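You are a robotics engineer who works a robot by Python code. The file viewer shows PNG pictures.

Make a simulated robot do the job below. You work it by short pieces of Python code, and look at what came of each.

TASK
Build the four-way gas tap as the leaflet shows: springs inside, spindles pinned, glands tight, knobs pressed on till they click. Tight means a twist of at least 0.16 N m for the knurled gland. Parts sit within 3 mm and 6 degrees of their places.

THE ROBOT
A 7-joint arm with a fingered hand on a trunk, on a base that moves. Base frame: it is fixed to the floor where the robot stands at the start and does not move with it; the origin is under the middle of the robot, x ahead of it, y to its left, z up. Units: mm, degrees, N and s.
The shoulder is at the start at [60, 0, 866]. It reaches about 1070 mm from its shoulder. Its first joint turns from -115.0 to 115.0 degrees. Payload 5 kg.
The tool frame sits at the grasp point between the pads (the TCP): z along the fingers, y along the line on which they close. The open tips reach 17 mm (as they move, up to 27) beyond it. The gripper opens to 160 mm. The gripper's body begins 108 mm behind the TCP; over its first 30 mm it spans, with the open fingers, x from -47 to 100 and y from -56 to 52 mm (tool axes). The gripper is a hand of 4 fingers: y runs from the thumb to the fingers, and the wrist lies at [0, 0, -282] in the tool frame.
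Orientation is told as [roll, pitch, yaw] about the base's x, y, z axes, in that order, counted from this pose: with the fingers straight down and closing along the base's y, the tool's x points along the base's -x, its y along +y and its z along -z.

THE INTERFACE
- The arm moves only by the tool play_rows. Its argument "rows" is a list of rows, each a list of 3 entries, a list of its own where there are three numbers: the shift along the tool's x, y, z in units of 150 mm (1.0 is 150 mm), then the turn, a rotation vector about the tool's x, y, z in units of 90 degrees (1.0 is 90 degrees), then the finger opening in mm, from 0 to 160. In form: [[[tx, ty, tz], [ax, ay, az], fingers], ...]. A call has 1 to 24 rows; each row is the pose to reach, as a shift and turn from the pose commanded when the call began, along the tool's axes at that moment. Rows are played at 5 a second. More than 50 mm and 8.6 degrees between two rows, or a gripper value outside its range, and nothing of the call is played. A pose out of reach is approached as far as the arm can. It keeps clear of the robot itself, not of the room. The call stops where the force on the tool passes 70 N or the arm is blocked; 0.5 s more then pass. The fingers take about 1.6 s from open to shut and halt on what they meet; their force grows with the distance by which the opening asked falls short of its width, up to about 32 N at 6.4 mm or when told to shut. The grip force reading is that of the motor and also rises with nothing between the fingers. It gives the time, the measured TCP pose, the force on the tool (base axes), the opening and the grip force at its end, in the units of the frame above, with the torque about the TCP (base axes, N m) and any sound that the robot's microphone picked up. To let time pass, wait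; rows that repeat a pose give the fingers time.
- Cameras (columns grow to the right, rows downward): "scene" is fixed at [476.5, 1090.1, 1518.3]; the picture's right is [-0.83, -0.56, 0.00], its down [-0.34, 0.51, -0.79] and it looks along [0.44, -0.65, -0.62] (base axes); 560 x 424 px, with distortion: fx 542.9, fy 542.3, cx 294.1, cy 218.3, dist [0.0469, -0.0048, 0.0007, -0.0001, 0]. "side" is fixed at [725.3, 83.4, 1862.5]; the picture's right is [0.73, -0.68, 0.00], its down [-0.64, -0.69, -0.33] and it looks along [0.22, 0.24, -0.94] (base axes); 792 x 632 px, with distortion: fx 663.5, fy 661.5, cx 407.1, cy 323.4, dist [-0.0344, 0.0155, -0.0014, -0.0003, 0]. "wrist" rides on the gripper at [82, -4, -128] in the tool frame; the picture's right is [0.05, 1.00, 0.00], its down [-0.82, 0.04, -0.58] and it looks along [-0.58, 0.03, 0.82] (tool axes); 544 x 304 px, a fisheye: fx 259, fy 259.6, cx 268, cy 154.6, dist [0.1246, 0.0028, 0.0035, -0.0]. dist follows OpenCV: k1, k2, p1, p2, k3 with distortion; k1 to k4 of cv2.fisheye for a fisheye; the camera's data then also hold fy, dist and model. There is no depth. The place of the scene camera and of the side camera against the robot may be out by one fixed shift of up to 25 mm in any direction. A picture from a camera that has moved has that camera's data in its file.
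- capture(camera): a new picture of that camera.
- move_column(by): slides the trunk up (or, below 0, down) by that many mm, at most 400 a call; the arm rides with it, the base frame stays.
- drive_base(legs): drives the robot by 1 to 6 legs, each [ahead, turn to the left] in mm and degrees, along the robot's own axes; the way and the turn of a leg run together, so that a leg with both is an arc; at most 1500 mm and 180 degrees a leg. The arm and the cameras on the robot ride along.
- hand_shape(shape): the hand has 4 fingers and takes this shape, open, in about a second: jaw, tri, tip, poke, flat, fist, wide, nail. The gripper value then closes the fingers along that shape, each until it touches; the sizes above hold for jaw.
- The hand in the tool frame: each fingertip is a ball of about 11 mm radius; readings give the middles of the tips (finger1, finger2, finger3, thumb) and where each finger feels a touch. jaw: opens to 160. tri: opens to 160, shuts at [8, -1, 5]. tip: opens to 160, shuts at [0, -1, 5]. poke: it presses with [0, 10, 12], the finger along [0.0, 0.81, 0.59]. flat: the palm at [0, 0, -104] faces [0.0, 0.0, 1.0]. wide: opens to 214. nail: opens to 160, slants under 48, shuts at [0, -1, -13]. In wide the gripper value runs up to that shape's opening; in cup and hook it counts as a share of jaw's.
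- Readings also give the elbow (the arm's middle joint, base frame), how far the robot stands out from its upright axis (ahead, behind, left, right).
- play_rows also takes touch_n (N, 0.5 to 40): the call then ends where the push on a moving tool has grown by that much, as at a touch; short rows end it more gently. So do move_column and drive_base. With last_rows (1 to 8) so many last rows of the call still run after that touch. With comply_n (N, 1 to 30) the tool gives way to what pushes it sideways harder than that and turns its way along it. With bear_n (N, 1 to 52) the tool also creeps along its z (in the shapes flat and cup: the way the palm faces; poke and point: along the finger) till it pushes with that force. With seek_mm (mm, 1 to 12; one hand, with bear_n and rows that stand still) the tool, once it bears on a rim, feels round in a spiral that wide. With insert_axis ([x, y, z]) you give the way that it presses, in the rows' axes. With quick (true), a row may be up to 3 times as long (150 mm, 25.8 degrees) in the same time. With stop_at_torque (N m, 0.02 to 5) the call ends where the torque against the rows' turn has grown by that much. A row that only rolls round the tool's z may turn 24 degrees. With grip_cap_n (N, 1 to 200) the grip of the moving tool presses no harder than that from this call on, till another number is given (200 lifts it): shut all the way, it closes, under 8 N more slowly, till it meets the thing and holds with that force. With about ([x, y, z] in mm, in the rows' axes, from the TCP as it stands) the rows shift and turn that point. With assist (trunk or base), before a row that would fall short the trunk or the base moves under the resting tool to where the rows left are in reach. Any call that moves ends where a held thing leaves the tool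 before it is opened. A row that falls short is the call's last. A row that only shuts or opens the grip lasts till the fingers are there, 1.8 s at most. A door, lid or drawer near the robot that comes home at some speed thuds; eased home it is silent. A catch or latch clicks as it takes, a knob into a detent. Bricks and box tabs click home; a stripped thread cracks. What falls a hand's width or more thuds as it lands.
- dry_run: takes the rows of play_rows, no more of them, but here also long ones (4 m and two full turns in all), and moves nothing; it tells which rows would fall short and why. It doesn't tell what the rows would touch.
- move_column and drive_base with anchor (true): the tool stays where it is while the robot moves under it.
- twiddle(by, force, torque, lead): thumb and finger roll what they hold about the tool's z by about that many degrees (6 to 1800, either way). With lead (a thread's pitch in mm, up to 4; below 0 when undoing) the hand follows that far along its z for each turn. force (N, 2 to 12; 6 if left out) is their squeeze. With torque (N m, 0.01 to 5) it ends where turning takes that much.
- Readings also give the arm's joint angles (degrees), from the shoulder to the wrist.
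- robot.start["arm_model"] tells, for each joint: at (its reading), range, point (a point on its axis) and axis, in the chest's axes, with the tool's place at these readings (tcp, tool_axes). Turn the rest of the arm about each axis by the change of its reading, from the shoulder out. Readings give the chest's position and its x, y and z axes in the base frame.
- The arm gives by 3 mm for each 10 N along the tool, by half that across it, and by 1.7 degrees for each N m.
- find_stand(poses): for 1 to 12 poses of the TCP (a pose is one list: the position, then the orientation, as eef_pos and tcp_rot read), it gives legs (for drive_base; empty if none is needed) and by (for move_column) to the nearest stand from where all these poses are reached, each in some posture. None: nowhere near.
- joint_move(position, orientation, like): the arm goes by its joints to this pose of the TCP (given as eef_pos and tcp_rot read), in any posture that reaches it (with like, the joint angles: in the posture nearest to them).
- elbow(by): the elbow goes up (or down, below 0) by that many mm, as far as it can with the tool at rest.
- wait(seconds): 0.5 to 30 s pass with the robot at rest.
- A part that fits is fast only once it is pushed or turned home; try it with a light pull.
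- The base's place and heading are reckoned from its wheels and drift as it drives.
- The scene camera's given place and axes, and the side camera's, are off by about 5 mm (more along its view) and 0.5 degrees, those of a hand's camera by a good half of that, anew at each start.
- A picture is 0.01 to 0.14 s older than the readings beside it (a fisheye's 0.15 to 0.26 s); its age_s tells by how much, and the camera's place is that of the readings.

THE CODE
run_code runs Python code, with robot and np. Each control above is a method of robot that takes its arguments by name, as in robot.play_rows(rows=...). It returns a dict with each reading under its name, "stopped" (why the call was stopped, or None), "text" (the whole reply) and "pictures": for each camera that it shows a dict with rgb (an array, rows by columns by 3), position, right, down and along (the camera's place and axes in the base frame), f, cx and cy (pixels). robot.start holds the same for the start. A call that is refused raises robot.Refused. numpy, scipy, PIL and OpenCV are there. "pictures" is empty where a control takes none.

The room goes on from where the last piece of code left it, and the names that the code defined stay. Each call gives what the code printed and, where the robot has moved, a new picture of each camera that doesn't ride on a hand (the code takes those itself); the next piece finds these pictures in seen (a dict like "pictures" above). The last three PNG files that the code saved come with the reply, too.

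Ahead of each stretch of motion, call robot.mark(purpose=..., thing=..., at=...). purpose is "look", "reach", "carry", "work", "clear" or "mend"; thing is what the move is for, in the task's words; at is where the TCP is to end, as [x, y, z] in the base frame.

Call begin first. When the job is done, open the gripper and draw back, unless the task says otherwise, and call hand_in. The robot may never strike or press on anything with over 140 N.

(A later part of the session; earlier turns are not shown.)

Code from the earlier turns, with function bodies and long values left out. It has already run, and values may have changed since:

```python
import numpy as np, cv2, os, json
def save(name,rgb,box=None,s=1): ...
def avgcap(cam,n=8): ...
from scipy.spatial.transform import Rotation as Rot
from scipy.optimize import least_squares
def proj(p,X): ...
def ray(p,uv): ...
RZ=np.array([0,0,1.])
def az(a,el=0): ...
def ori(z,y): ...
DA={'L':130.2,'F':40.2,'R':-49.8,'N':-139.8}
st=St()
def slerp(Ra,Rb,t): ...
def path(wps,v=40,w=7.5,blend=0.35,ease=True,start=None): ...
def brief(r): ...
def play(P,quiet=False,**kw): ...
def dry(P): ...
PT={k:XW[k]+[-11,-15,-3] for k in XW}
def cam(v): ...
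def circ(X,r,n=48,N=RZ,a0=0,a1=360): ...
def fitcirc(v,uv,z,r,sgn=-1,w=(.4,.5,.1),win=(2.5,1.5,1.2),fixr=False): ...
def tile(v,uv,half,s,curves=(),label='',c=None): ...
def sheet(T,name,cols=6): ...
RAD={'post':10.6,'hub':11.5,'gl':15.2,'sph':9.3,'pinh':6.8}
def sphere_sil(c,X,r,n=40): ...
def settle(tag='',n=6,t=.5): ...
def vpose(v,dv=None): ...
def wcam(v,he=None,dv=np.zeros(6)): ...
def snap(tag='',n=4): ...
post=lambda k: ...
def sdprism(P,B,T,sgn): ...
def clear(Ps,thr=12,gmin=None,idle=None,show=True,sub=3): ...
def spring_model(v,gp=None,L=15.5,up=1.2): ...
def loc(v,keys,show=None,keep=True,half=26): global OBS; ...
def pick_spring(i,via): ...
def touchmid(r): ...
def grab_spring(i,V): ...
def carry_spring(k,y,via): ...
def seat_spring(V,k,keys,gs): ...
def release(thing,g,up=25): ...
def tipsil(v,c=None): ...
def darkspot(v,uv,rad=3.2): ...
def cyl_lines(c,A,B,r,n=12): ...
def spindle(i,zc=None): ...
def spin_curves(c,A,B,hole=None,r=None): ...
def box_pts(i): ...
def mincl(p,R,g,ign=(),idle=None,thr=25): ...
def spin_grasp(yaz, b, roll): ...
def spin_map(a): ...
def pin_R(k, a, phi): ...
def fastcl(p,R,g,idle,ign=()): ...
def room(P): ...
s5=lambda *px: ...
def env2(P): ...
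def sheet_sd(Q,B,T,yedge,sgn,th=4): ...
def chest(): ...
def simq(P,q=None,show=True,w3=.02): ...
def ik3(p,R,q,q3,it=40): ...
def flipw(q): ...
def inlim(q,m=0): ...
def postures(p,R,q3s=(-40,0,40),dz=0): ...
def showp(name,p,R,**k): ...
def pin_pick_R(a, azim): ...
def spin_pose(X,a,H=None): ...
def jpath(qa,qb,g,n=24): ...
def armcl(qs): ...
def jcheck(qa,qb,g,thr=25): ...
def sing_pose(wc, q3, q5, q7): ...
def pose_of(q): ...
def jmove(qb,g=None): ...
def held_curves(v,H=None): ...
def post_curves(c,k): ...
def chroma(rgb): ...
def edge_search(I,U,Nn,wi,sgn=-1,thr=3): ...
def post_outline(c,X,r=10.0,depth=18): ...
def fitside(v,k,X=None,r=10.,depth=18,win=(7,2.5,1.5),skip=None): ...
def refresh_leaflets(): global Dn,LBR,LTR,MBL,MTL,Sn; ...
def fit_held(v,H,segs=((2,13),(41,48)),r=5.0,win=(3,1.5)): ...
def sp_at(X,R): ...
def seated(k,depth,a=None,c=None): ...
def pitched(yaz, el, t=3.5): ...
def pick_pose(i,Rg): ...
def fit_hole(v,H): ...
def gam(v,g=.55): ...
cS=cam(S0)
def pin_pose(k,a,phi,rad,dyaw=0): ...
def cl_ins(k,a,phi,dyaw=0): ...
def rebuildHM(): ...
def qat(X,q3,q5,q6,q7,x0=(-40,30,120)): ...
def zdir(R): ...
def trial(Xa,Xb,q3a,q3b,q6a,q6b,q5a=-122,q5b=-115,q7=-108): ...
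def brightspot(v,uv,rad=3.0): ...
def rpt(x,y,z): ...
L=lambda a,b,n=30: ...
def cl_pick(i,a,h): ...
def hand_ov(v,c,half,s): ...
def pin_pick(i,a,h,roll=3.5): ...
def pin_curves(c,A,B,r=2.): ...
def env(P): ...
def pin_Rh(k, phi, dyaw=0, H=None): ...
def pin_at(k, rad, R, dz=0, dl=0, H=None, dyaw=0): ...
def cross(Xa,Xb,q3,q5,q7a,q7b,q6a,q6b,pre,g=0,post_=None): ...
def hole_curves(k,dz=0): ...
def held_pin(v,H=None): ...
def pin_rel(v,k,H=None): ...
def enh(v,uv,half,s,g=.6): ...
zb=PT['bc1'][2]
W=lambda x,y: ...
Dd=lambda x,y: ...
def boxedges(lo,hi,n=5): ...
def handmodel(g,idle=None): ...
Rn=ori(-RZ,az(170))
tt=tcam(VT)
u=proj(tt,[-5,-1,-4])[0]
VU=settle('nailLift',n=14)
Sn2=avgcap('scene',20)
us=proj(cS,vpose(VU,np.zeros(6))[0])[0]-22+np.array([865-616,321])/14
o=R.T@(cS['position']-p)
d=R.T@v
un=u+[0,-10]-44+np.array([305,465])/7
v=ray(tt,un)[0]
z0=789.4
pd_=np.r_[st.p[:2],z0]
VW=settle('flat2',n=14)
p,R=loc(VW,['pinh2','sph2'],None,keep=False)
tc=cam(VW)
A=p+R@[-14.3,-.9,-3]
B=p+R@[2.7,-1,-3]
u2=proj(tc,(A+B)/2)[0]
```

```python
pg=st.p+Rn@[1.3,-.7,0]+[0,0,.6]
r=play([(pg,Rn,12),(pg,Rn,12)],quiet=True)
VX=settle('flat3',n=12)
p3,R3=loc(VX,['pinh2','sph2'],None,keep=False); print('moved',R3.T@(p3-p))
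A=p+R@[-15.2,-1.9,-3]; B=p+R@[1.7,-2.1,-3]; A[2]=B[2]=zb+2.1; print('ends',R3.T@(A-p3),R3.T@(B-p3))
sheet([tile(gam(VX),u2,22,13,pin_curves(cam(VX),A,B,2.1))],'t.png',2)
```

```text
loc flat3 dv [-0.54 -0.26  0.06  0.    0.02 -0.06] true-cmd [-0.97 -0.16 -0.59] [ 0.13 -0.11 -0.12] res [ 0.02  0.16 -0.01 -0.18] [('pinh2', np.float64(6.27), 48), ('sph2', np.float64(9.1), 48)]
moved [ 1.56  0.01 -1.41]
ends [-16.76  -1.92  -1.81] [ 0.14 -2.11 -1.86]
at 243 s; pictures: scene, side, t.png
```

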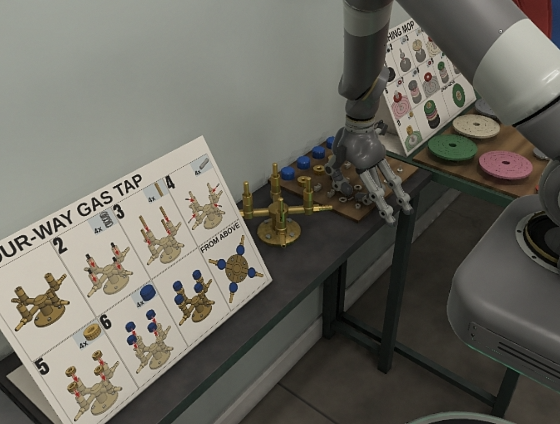

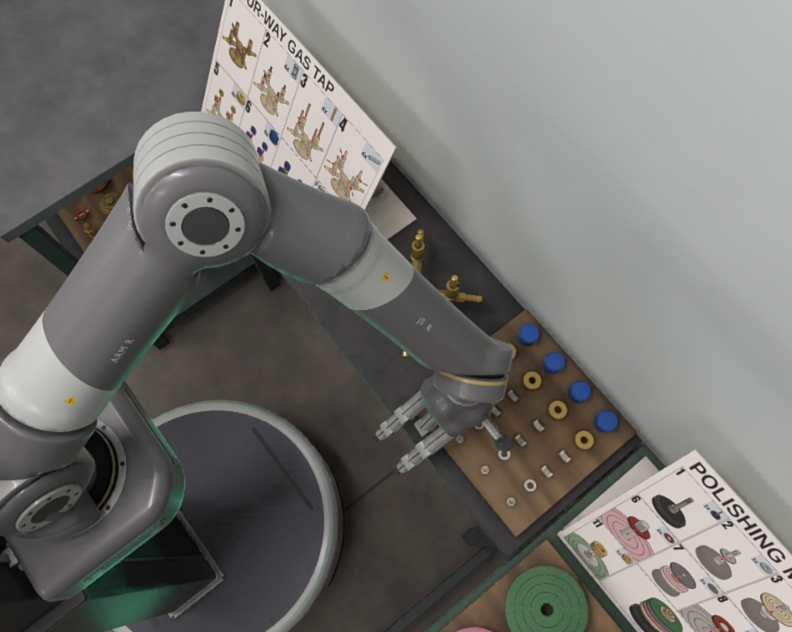

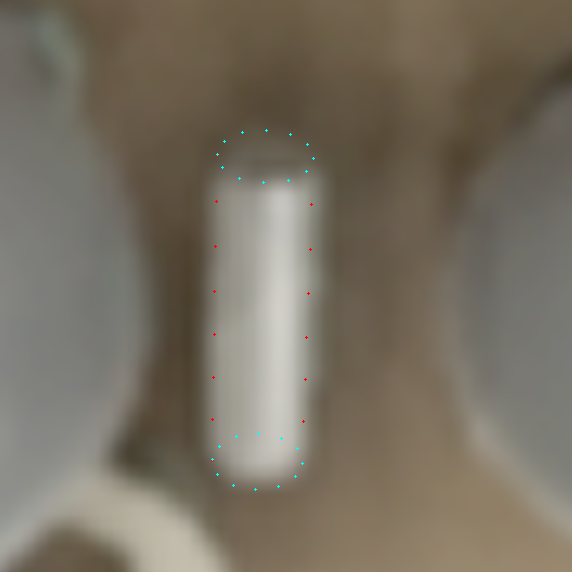

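```python
pg=st.p+Rn@[-.5,0,0]+[0,0,-.6]
r=play([(pg,Rn,12)]*3,bear_n=3,quiet=True)
VY=snap('flat4',n=8); p4,R4=loc(VY,['pinh2','sph2'],None,keep=False); print('ends',R4.T@(A-p4),R4.T@(B-p4))
r=play([(st.p,st.R,0)]*5,bear_n=3,grip_cap_n=5)
r=play([(st.p+[0,0,6],st.R,0),(st.p+[0,0,14],st.R,0)])
L_=[]
for i in range(3):
    r=robot.wait(seconds=.5); st.r=r; L_.append(r.get('touch')); print(r.get('touch'),r['finger_force'])
VU=snap('nailLift2',n=14); Sn2=avgcap('scene',20); p,R=loc(VU,['pinh2','sph2'],None,keep=False)
A=np.array([-16.8,-1.5,-4.]); B=np.array([.5,-1.5,-4.])
sheet([tile(gam(VU,.7),u,30,9,pin_curves(tt,A,B),c=tt),tile(gam(VU,.7),u,30,9,[],c=tt),tile(gam(Sn2,.7),proj(cS,p)[0],15,18,[np.concatenate(pin_curves(cS,p+R@A,p+R@B))[::2]],c=cS)],'t.png',3)
```

```text
loc flat4 dv [-1.26 -0.28  0.39 -0.    0.01 -0.05] true-cmd [-1.45 -0.05  0.78] [ 0.04  0.06 -0.05] res [ 0.05  0.13 -0.04 -0.14] [('pinh2', np.float64(6.31), 48), ('sph2', np.float64(9.13), 48)]
ends [-16.2   -1.04  -2.85] [ 0.7  -1.24 -2.88]
[resync] [-1.3 -0.3  0.2]
clock: 246.0 | eef_pos: [928.6, 160.5, 787.8] | tcp_rot: [0.1, 0.1, 79.9] | force: [0.3, 0.3, 2.1] | mean force: [0.63, 0.39, 2.76] | moment: [-0.01, 0.01, -0.03] | grip_width: 0.3 | finger_force: 5.2 | fingertips: [[30.0, 115.5, -7.9], [0.1, 7.5, -12.7], [-29.8, 117.5, -7.8], [0.1, -11.7, -14.3]] | touch: [-, [-1.0, 1.2, -4.6], -, [0.5, -5.4, -4.7]] | joint angles: [-4.5, 49.2, -35.1, 109.5, -122.6, -42.5, -43.5] | joints allow a turn about the tool's z of: [220.0, -150.0]
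err [-1.  -1.2 -2. ] 0.0
clock: 246.9 | eef_pos: [927.6, 159.3, 799.8] | tcp_rot: [0.1, 0.1, 79.9] | force: [0.9, 0.8, -0.7] | moment: [0.02, 0.03, -0.02] | grip_width: 0.3 | finger_force: 4.5 | fingertips: [[29.4, 99.2, 2.6], [0.1, 7.5, -12.7], [-30.2, 101.4, 2.6], [0.1, -11.7, -14.3]] | touch: [-, [0.6, -0.2, -5.1], -, [0.5, -2.0, -5.1]] | joint angles: [-5.4, 47.8, -36.2, 109.8, -123.4, -43.8, -42.3] | joints allow a turn about the tool's z of: [220.0, -150.0]
[None, [0.2, -0.5, -5.0], None, [0.2, -3.2, -5.6]] 4.9
[None, [0.1, -0.5, -5.9], None, [-0.8, -2.4, -5.1]] 5.4
[None, [0.7, -0.1, -4.9], None, [0.1, -2.9, -5.0]] 4.7
loc nailLift2 dv [ 0.01  0.55  0.28 -0.    0.01 -0.04] true-cmd [-0.87  0.2  -0.83] [ 0.03  0.12 -0.04] res [ 0.01  0.15 -0.02 -0.12] [('pinh2', np.float64(6.3), 46), ('sph2', np.float64(9.1), 48)]
at 248 s; pictures: scene, side, t.png
```

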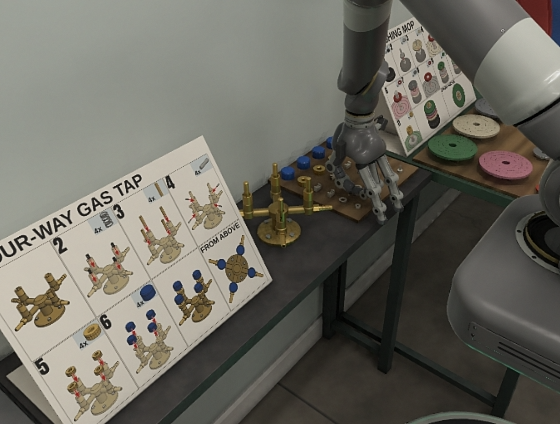

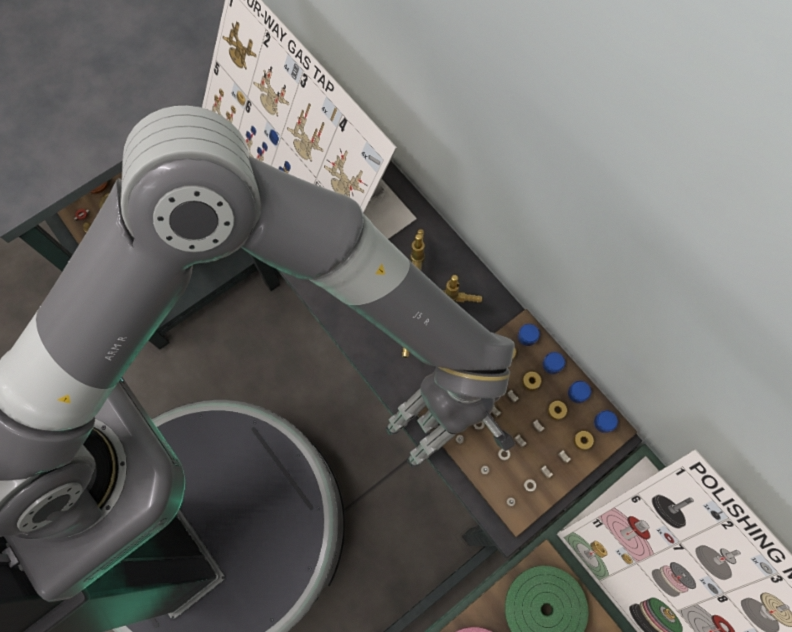

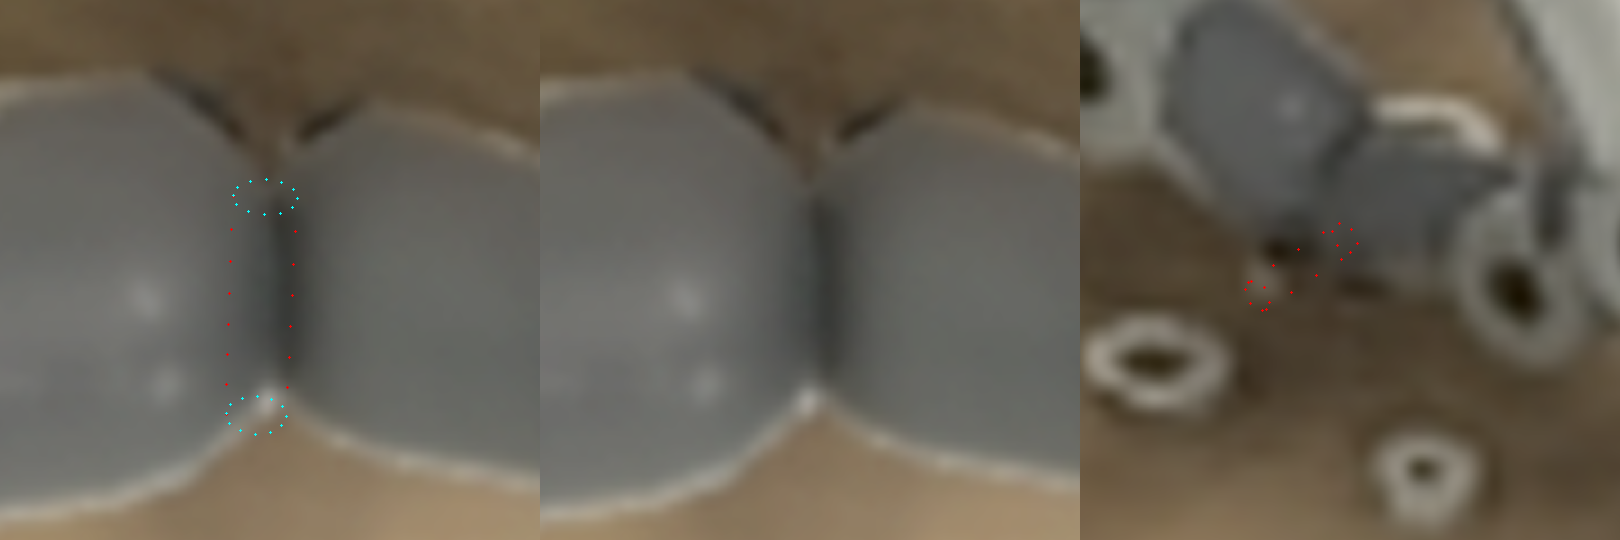

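```python
st.p=st.p+[0,.2,-.8]*np.array([0,0,0])
HP={'tip':np.array([-16.0,-1.0,-3.5]),'dir':np.array([-1.,0,0])}
dN=az(DA['N']); tN=np.cross(RZ,dN)
RN_=ori(-az(DA['N'],90-15),az(DA['N']-90)); pN_=pin_at('N',13,RN_)
print(mincl(pN_-dN*14,RN_,0,idle=[90]))
P=path([(st.p+[-3,8,35],slerp(st.R,RN_,.15),0),(pN_+az(255)*28+[0,0,12],slerp(st.R,RN_,.85),0),(pN_,RN_,0)],v=24)
o=clear(P,thr=14,idle=[90]); d=dry(P); print(len(P),d)
robot.mark(purpose='carry',thing='pin',at=[float(x) for x in pN_-dN*13])
if 'every row' in d and o[0][1][0]>4:
    r=play(P); VA2=settle('hovNpin',n=14); Sn2=avgcap('scene',20); save('w.png',gam(VA2,.8)['rgb'],s=2); brief(st.r)
```

```text
[('tipT-postN', -1.4), ('tipF-postN', -0.5), ('thumb-postN', 13.9)]
clear: idle-table 5.9@0, tipT-postN 11.1@8, tipF-postN 12.1@8
9 every row is in reach
fingertips at the last pose, as now bent (base frame): [[849.0, 346.0, 853.0], [928.0, 291.0, 874.0], [892.0, 384.0, 869.0], [940.0, 276.0, 876.0]]
err [-0.55 -0.66 -1.45] 0.39
clock: 250.7 | eef_pos: [935.7, 287.1, 862.0] | tcp_rot: [-0.3, -14.9, 40.5] | force: [-0.7, -0.1, -0.7] | moment: [0.03, 0.01, -0.01] | grip_width: 0.3 | finger_force: 5.0 | fingertips: [[29.4, 99.2, 2.6], [0.1, 7.5, -12.7], [-30.2, 101.4, 2.6], [0.1, -11.7, -14.3]] | touch: [-, [0.3, -0.5, -5.2], -, [0.3, -3.2, -5.1]] | joint angles: [-13.5, 32.9, -35.6, 124.6, -107.6, -42.2, -14.0] | joints allow a turn about the tool's z of: [180.0, -190.0]
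clock: 251.2 | eef_pos: [935.6, 287.2, 862.2] | tcp_rot: [-0.2, -15.0, 40.7] | force: [0.9, -0.2, 0.8] | mean force: [-0.06, -0.22, 0.13] | moment: [0.01, 0.01, 0.01] | grip_width: 0.3 | finger_force: 5.1 | fingertips: [[29.4, 99.2, 2.6], [0.1, 7.5, -12.7], [-30.2, 101.4, 2.6], [0.1, -11.7, -14.3]] | touch: [-, [-0.3, 0.7, -5.9], -, [-0.1, -2.8, -5.4]] | joint angles: [-13.4, 32.9, -35.5, 124.6, -107.6, -42.3, -14.1]
at 251 s; pictures: scene, side, w.png
```

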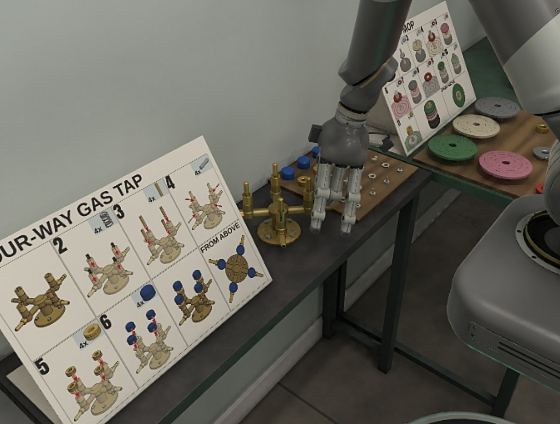

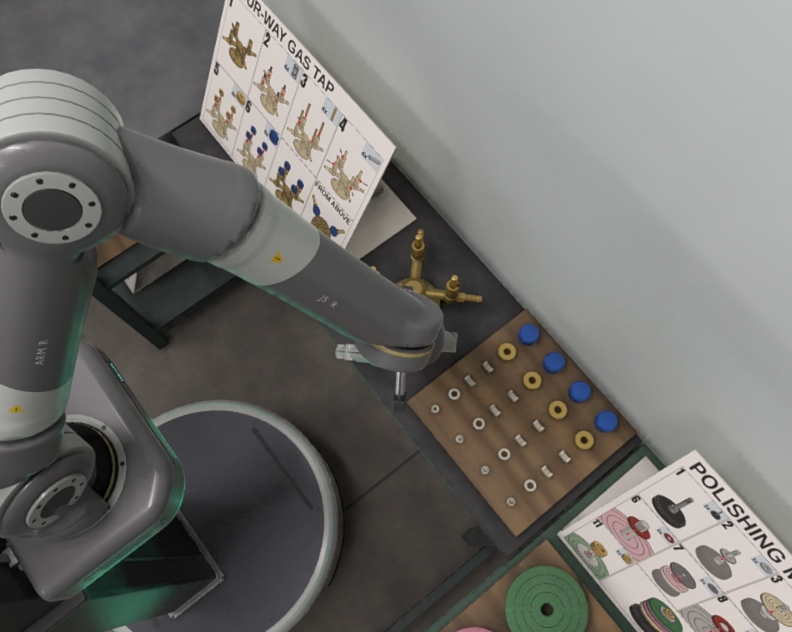

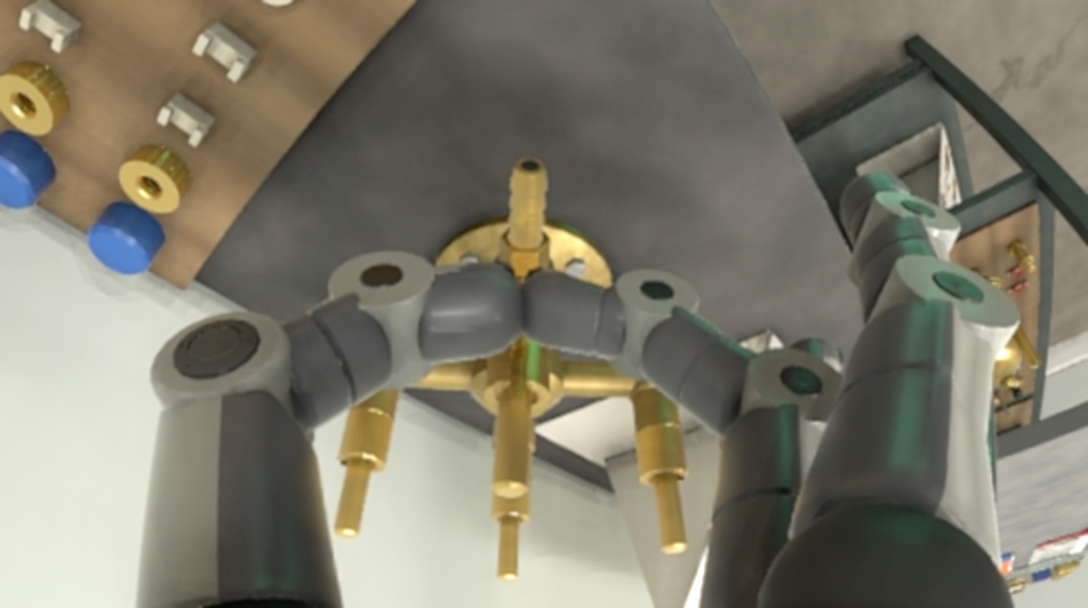

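```python
import inspect
print(list(PT.keys()))
from PIL import Image
im=VA2['rgb']; print(im.shape, im.dtype)
Image.fromarray(np.clip(im,0,255).astype('uint8')).resize((544*3,304*3),Image.BICUBIC).save('va2.png')
for k in PT:
    uv=proj(cam(VA2),PT[k])[0]
    if 0<uv[0]<544 and 0<uv[1]<304: print(k,np.round(uv,1))
```

```text
['postL', 'postFar', 'postR', 'postNear', 'hub', 'knob1', 'knob4', 'gl1', 'gl4', 'sph1', 'sph4', 'pinh1', 'pinh4', 'bc1', 'bc2', 'bc3', 'nozL', 'nozNear', 'pink', 'green', 'red', 'grey', 'cream', 'leafBR', 'leafTR', 'gl2', 'gl3', 'knob2', 'knob3', 'sph2', 'sph3', 'pinh2', 'pinh3']
(304, 544, 3) uint8
postL [330.9 238.3]
postFar [254.3 258.9]
postR [179.7 231.2]
postNear [257.6 198.1]
hub [257.2 201.5]
knob1 [ 58.3 126. ]
gl1 [73.6 93.6]
bc3 [ 91.6 144.3]
nozL [378.6 177.4]
nozNear [265.2  58.5]
leafBR [386.4 153.6]
gl2 [10.6 52.8]
at 251 s; pictures: va2.png
```

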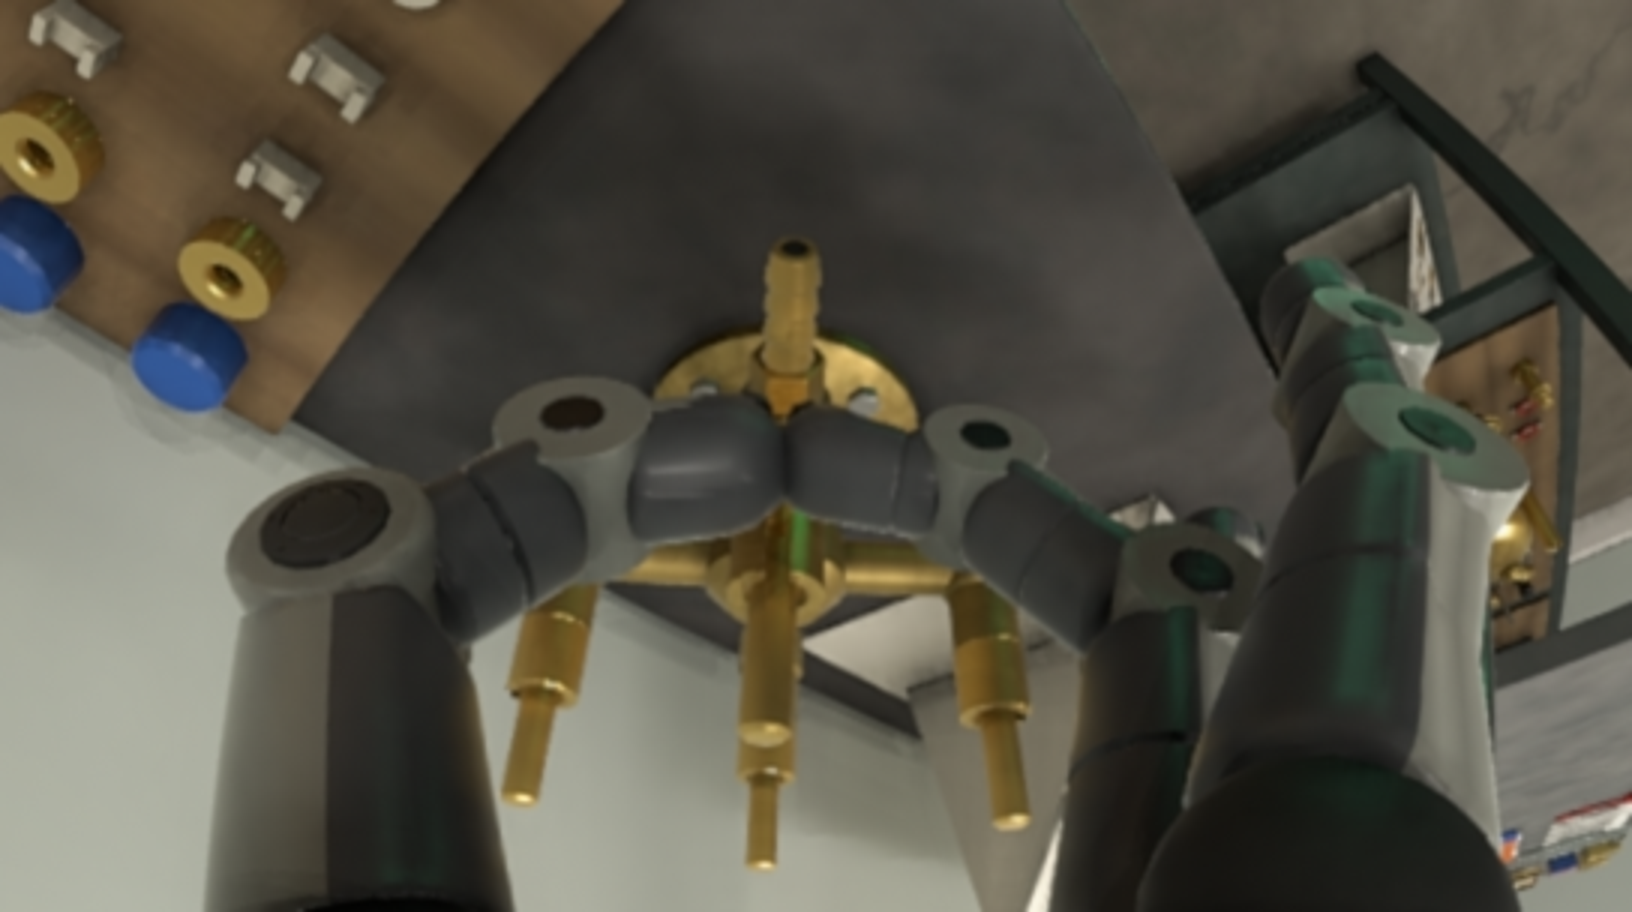

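```python
print(RAD)
VA2.pop('dv',None)
T=[]
for k in 'LRFN':
    X=post(k)
    T.append(tile(VA2,proj(cam(VA2),X)[0]+[0,8],36,6,[post_curves(cam(VA2),k),np.r_[circ(X+[0,0,30],4.9,16),cyl_lines(cam(VA2),X,X+[0,0,30],4.9)]],k))
for k in ['gl1','gl2','knob1','nozNear']:
    T.append(tile(VA2,proj(cam(VA2),PT[k])[0],36,6,[circ(PT[k],5.5 if k!='knob1' else 17,24)],k))
sheet(T,'a.png',4)
print(pin_rel(VA2,'N'))
```

```text
{'post': 10.0, 'hub': 13.64, 'gl': 14.3, 'sph': 9.1, 'pinh': 6.25}
[13.38 -0.27 -0.96]
at 251 s; pictures: a.png
```

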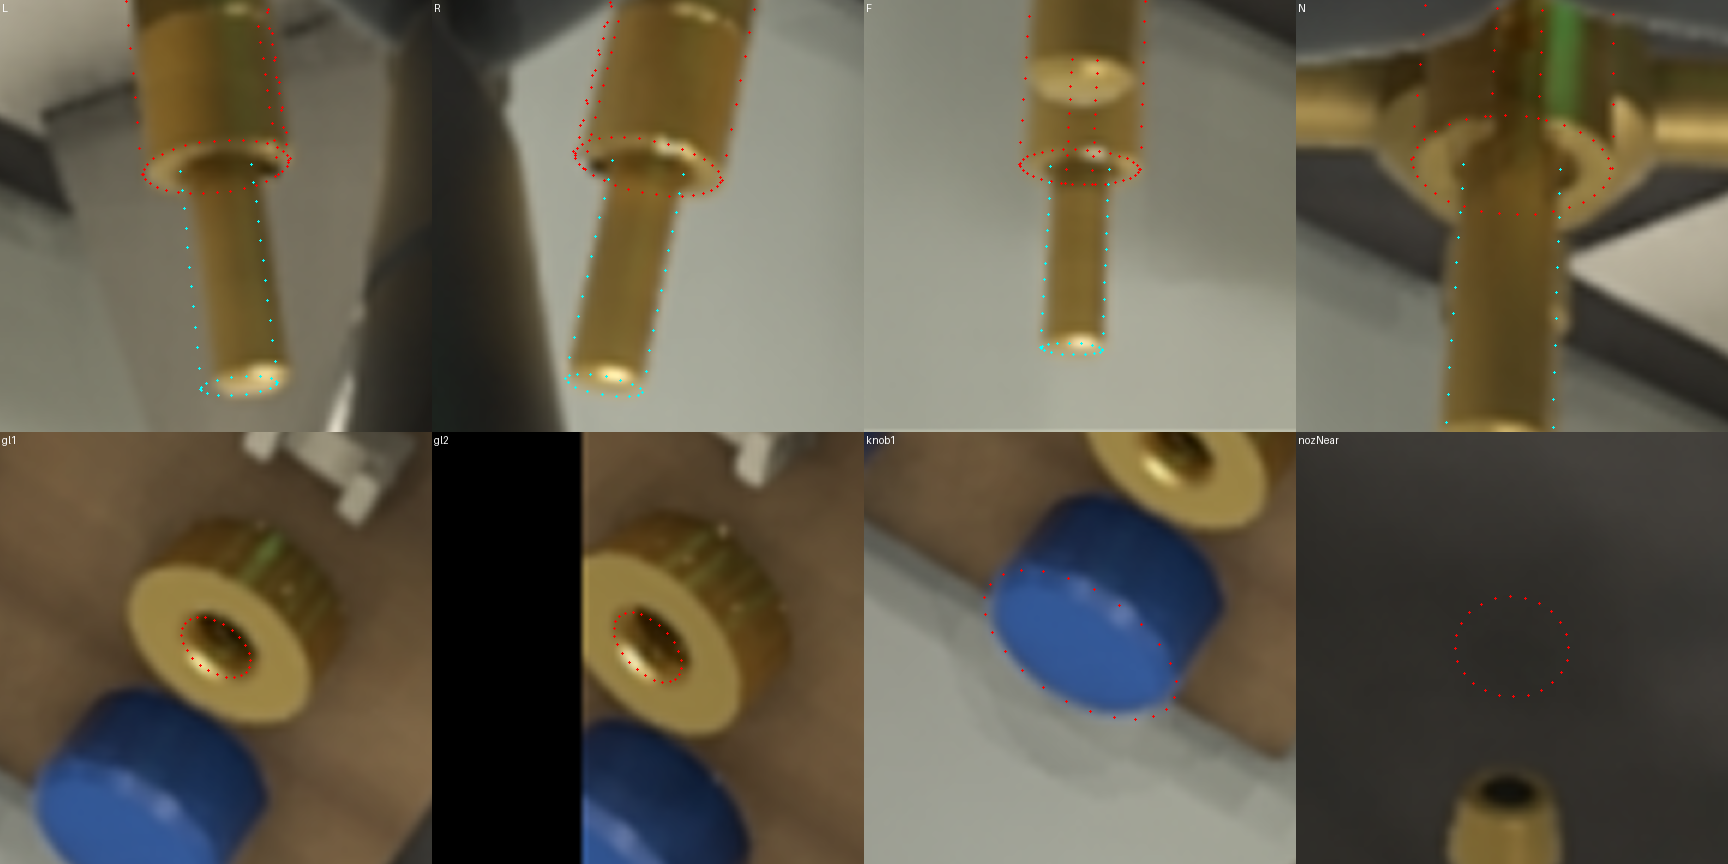

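```python
ob=[];T=[]
for k in ['postL','postR']:
    uv,t=fitside(VA2,k,win=(2.5,1.5,1.2)); ob.append((k,uv)); T.append(t)
uv,t=fitside(VA2,'postFar',depth=10,win=(2,1.5,1.2),skip=list(range(18,26))); ob.append(('postFar',uv)); T.append(t)
X,r,e,n,uv2=fitcirc(VA2,proj(cam(VA2),PT['gl1'])[0],PT['gl1'][2],RAD['gl'],w=(.6,.6,-.2),win=(3,1.5,1.2)); ob.append(('gl1',uv2)); print(r,e,n)
def locobs(v,ob,sg=.25):
    def res(dv):
        c=wcam(v,None,dv); return np.r_[dv/[.8,.8,.8,.1,.1,.1],np.concatenate([(proj(c,PT[k])[0]-uv)/sg for k,uv in ob])]
    s=least_squares(res,np.zeros(6),loss='soft_l1'); v['dv']=s.x
    p,R=vpose(v); print('dv',s.x,'true-cmd',p-v['cmd'][0],np.degrees(Rot.from_matrix(R@v['cmd'][1].T).as_rotvec()),'res',s.fun[6:]*sg)
locobs(VA2,ob)
print(pin_rel(VA2,'N'))
c=cam(VA2)
T.append(tile(gam(VA2),proj(c,post('N'))[0]+[0,-12],36,8,[post_curves(c,'N'),np.r_[circ(post('N')+[0,0,30],4.9,16),cyl_lines(c,post('N'),post('N')+[0,0,30],4.9)]]+hole_curves('N')+held_pin(VA2)[1:],'N'))
T.append(tile(gam(VA2),proj(c,post('N'))[0]+[0,-12],36,8,[],'N'))
T.append(tile(gam(VA2),proj(c,post('N'))[0]+[0,-52],36,8,[post_curves(c,'N')]+hole_curves('N')+held_pin(VA2),'N'))
sheet(T,'a.png',3)
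```

```text
postL shift [-0.12 -1.69 -0.04] 23 0.14
postR shift [ 0.68 -0.94 -0.3 ] 25 0.11
postFar shift [ 0.2  -0.68 -0.7 ] 17 0.09
14.376388955761247 0.10625584223146059 48
dv [-0.15 -0.17  1.04  0.1   0.07 -0.04] true-cmd [-0.53 -0.32  0.08] [-0.02 -0.05  0.4 ] res [ 0.07  0.42 -0.21  0.04  0.03 -0.27  0.09 -0.07]
[13.61 -0.21  0.09]
at 251 s; pictures: a.png
```

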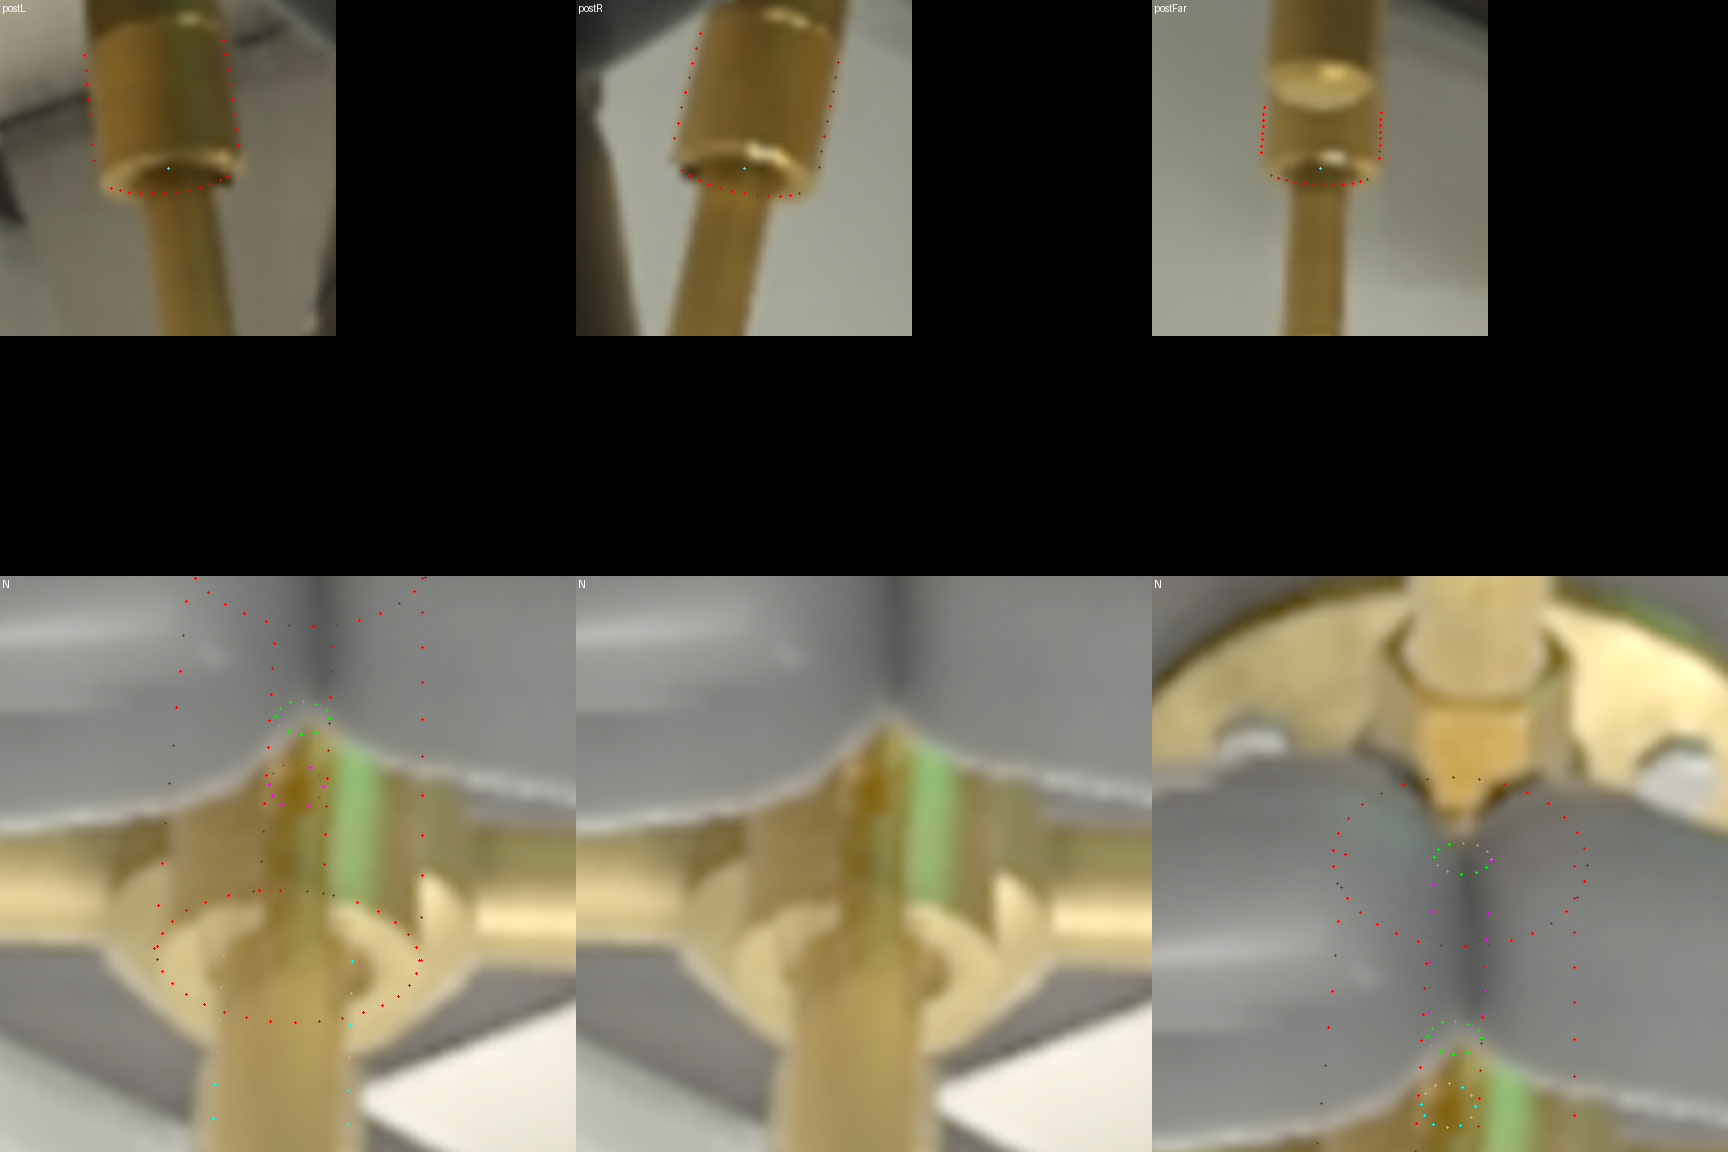

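```python
print(dN,tN, st.p-pN_, st.g)
pgoal=pin_at('N',-1.4,RN_,dz=.8)
robot.mark(purpose='work',thing='pin 1 into the near spindle',at=[float(x) for x in pgoal])
p1=pin_at('N',6.3,RN_,dz=.8,dl=.1)
r=play(path([(p1,RN_,0)],v=2),touch_n=2.5)
VA3=settle('A3')
print(pin_rel(VA3,'N'))
def showN(v,k,name='a.png'):
    c=cam(v); T=[]
    T.append(tile(gam(v),proj(c,post(k))[0]+[0,-12],36,8,[post_curves(c,k),np.r_[circ(post(k)+[0,0,30],4.9,16),cyl_lines(c,post(k),post(k)+[0,0,30],4.9)]]+hole_curves(k)+held_pin(v)[1:],k))
    T.append(tile(gam(v),proj(c,post(k))[0]+[0,-12],36,8,[],k))
    T.append(tile(gam(v),proj(c,post(k))[0]+[0,-52],36,8,[post_curves(c,k)]+hole_curves(k)+held_pin(v),k))
    for j in 'LRFN':
        if j!=k:
            X=post(j); T.append(tile(v,proj(c,X)[0]+[0,8],36,8,[post_curves(c,j)],j))
    sheet(T,name,3)
showN(VA3,'N')
```

```text
[-0.76 -0.65  0.  ] [ 0.65 -0.76  0.  ] [0. 0. 0.] 0.0
err [-1.43 -0.6  -1.75] 0.51
clock: 252.4 | eef_pos: [940.0, 291.4, 862.5] | tcp_rot: [-0.2, -14.9, 40.7] | force: [0.7, 0.6, 0.4] | moment: [-0.01, 0.0, -0.03] | grip_width: 0.3 | finger_force: 4.9 | fingertips: [[29.4, 99.2, 2.6], [0.1, 7.5, -12.7], [-30.2, 101.4, 2.6], [0.1, -11.7, -14.3]] | touch: [-, [-0.3, 0.8, -4.8], -, [0.4, -2.8, -5.3]] | joint angles: [-14.1, 33.0, -35.5, 124.3, -107.9, -42.2, -13.0] | joints allow a turn about the tool's z of: [180.0, -190.0]
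[ 7.78 -0.5  -0.5 ]
at 253 s; pictures: scene, side, a.png
```

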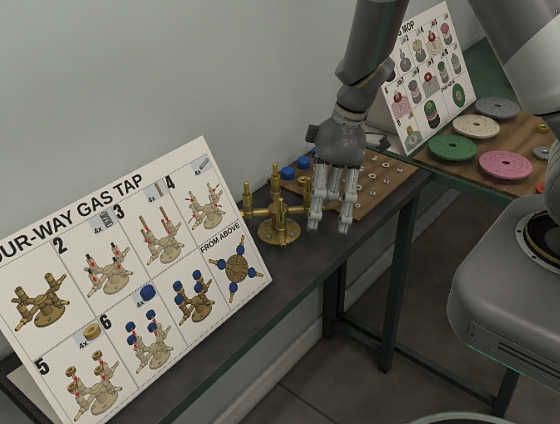

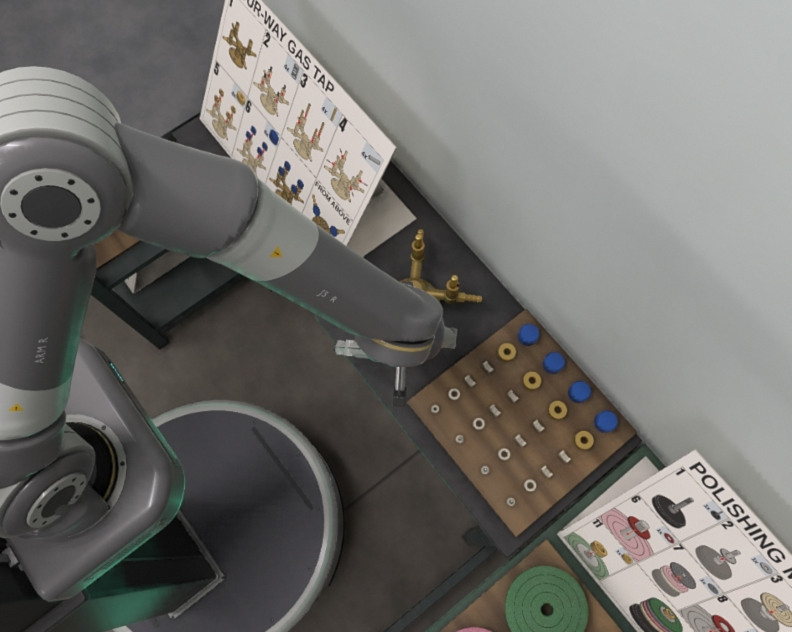

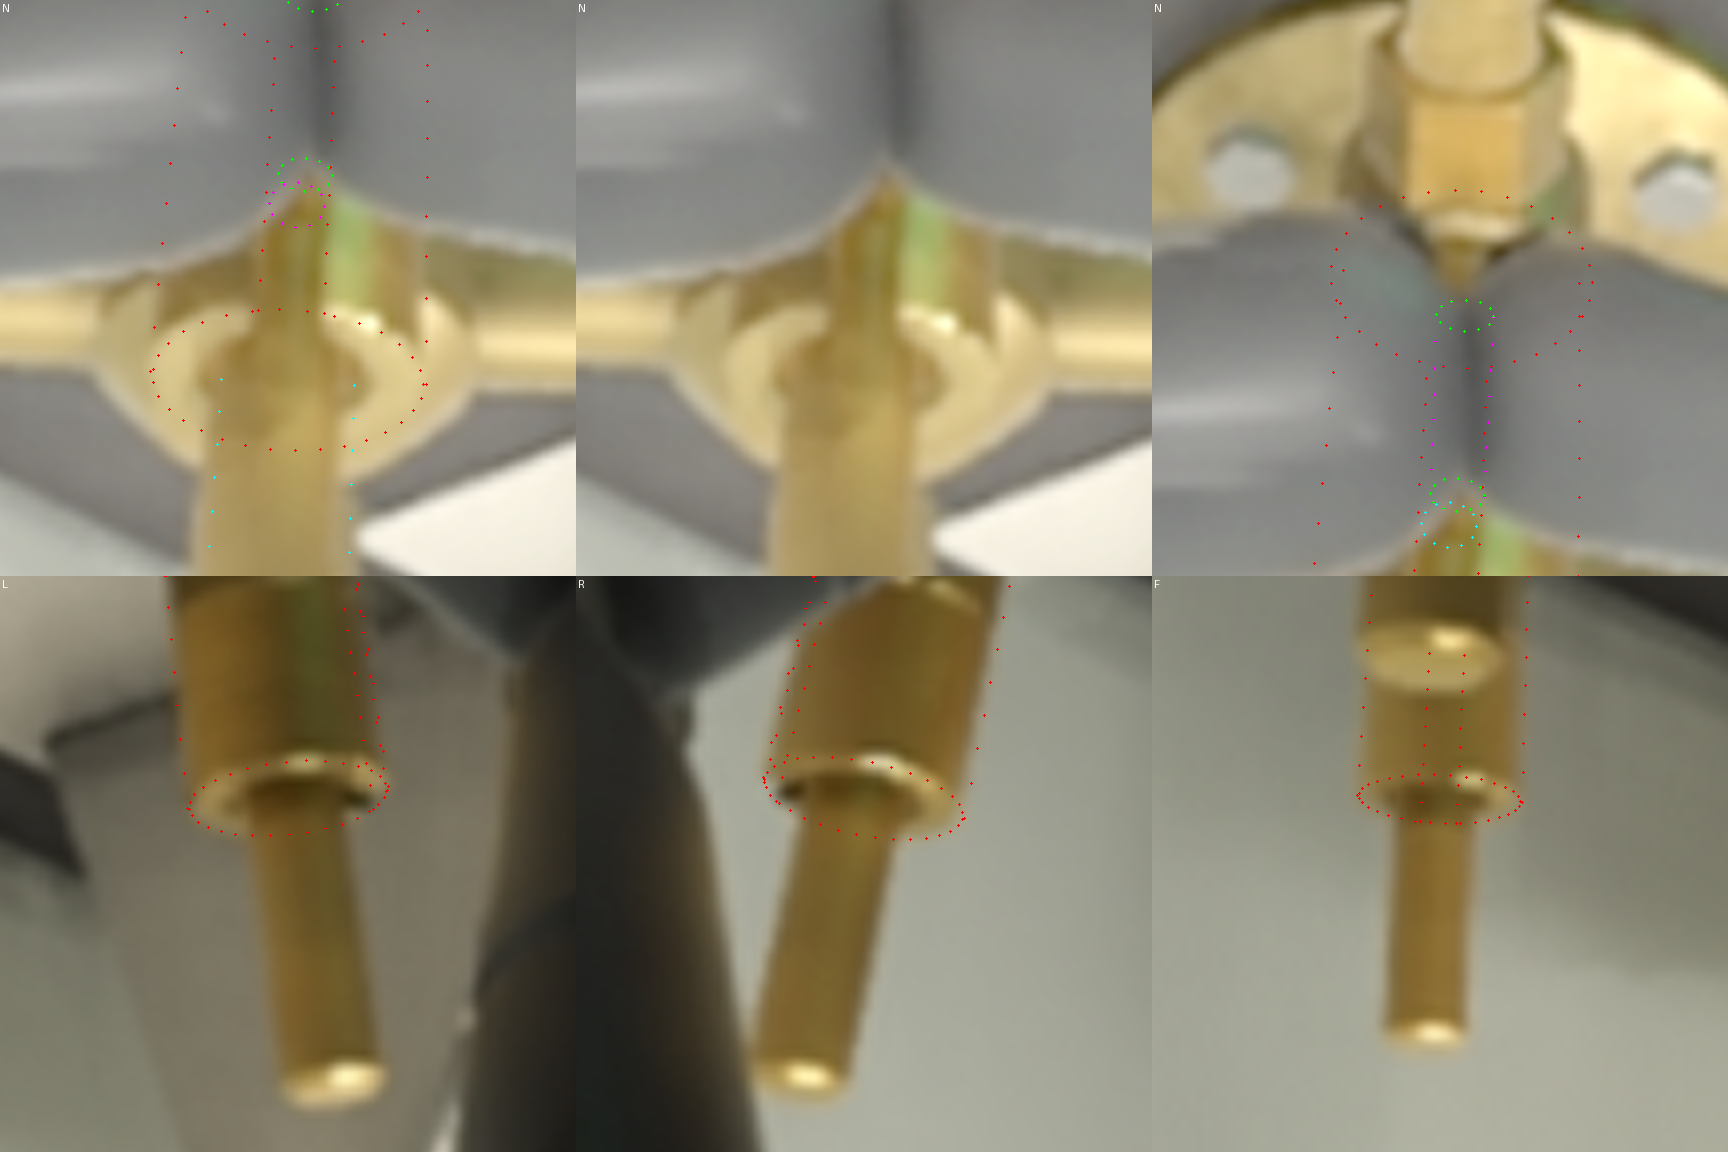

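```python
print(VA2['r'])
p2=pin_at('N',4.8,RN_,dz=.8,dl=.8)
p3=pin_at('N',-2.5,RN_,dz=.8,dl=.8)
r=play(path([(p2,RN_,0),(p3,RN_,0)],v=1.2,ease=False),touch_n=3)
VA4=settle('A4'); brief(st.r)
print(pin_rel(VA4,'N'))
showN(VA4,'N')
```

```text
{'stopped': None, 'clock': 251.2, 'eef_pos': [935.6, 287.2, 862.2], 'tcp_rot': [-0.2, -15.0, 40.7], 'force': [0.9, -0.2, 0.8], 'moment': [0.01, 0.01, 0.01], 'grip_width': 0.3, 'finger_force': 5.1, 'fingertips': [[29.4, 99.2, 2.6], [0.1, 7.5, -12.7], [-30.2, 101.4, 2.6], [0.1, -11.7, -14.3]], 'joint angles': [-13.4, 32.9, -35.5, 124.6, -107.6, -42.3, -14.1]}
[resync] [-4.11 -3.15 -1.45]
clock: 254.8 | eef_pos: [944.5, 294.0, 862.8] | tcp_rot: [-0.2, -15.0, 40.7] | force: [-0.4, -0.6, 0.7] | moment: [-0.03, -0.02, 0.01] | grip_width: 0.3 | finger_force: 5.3 | fingertips: [[29.4, 99.2, 2.6], [0.1, 7.5, -12.7], [-30.2, 101.4, 2.6], [0.1, -11.7, -14.3]] | touch: [-, [-0.9, -0.2, -4.5], -, [-0.2, -2.9, -5.8]] | joint angles: [-14.4, 33.2, -35.4, 123.8, -108.0, -42.3, -12.2] | joints allow a turn about the tool's z of: [180.0, -190.0] | stopped in row 7: the force on the tool changed by as much as was asked; the commanded pose now lies on the row's line, as far along as the tool got
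clock: 255.3 | eef_pos: [944.5, 294.0, 862.8] | tcp_rot: [-0.2, -15.0, 40.7] | force: [-1.0, -0.8, 0.1] | mean force: [-0.85, -0.62, -0.52] | moment: [-0.02, -0.01, 0.0] | grip_width: 0.3 | finger_force: 5.0 | fingertips: [[29.4, 99.2, 2.6], [0.1, 7.5, -12.7], [-30.2, 101.4, 2.6], [0.1, -11.7, -14.3]] | touch: [-, [-1.2, -0.1, -4.4], -, [0.0, -2.2, -4.9]] | joint angles: [-14.4, 33.2, -35.4, 123.8, -108.0, -42.3, -12.2]
[ 2.21  0.43 -0.92]
at 255 s; pictures: scene, side, a.png
```

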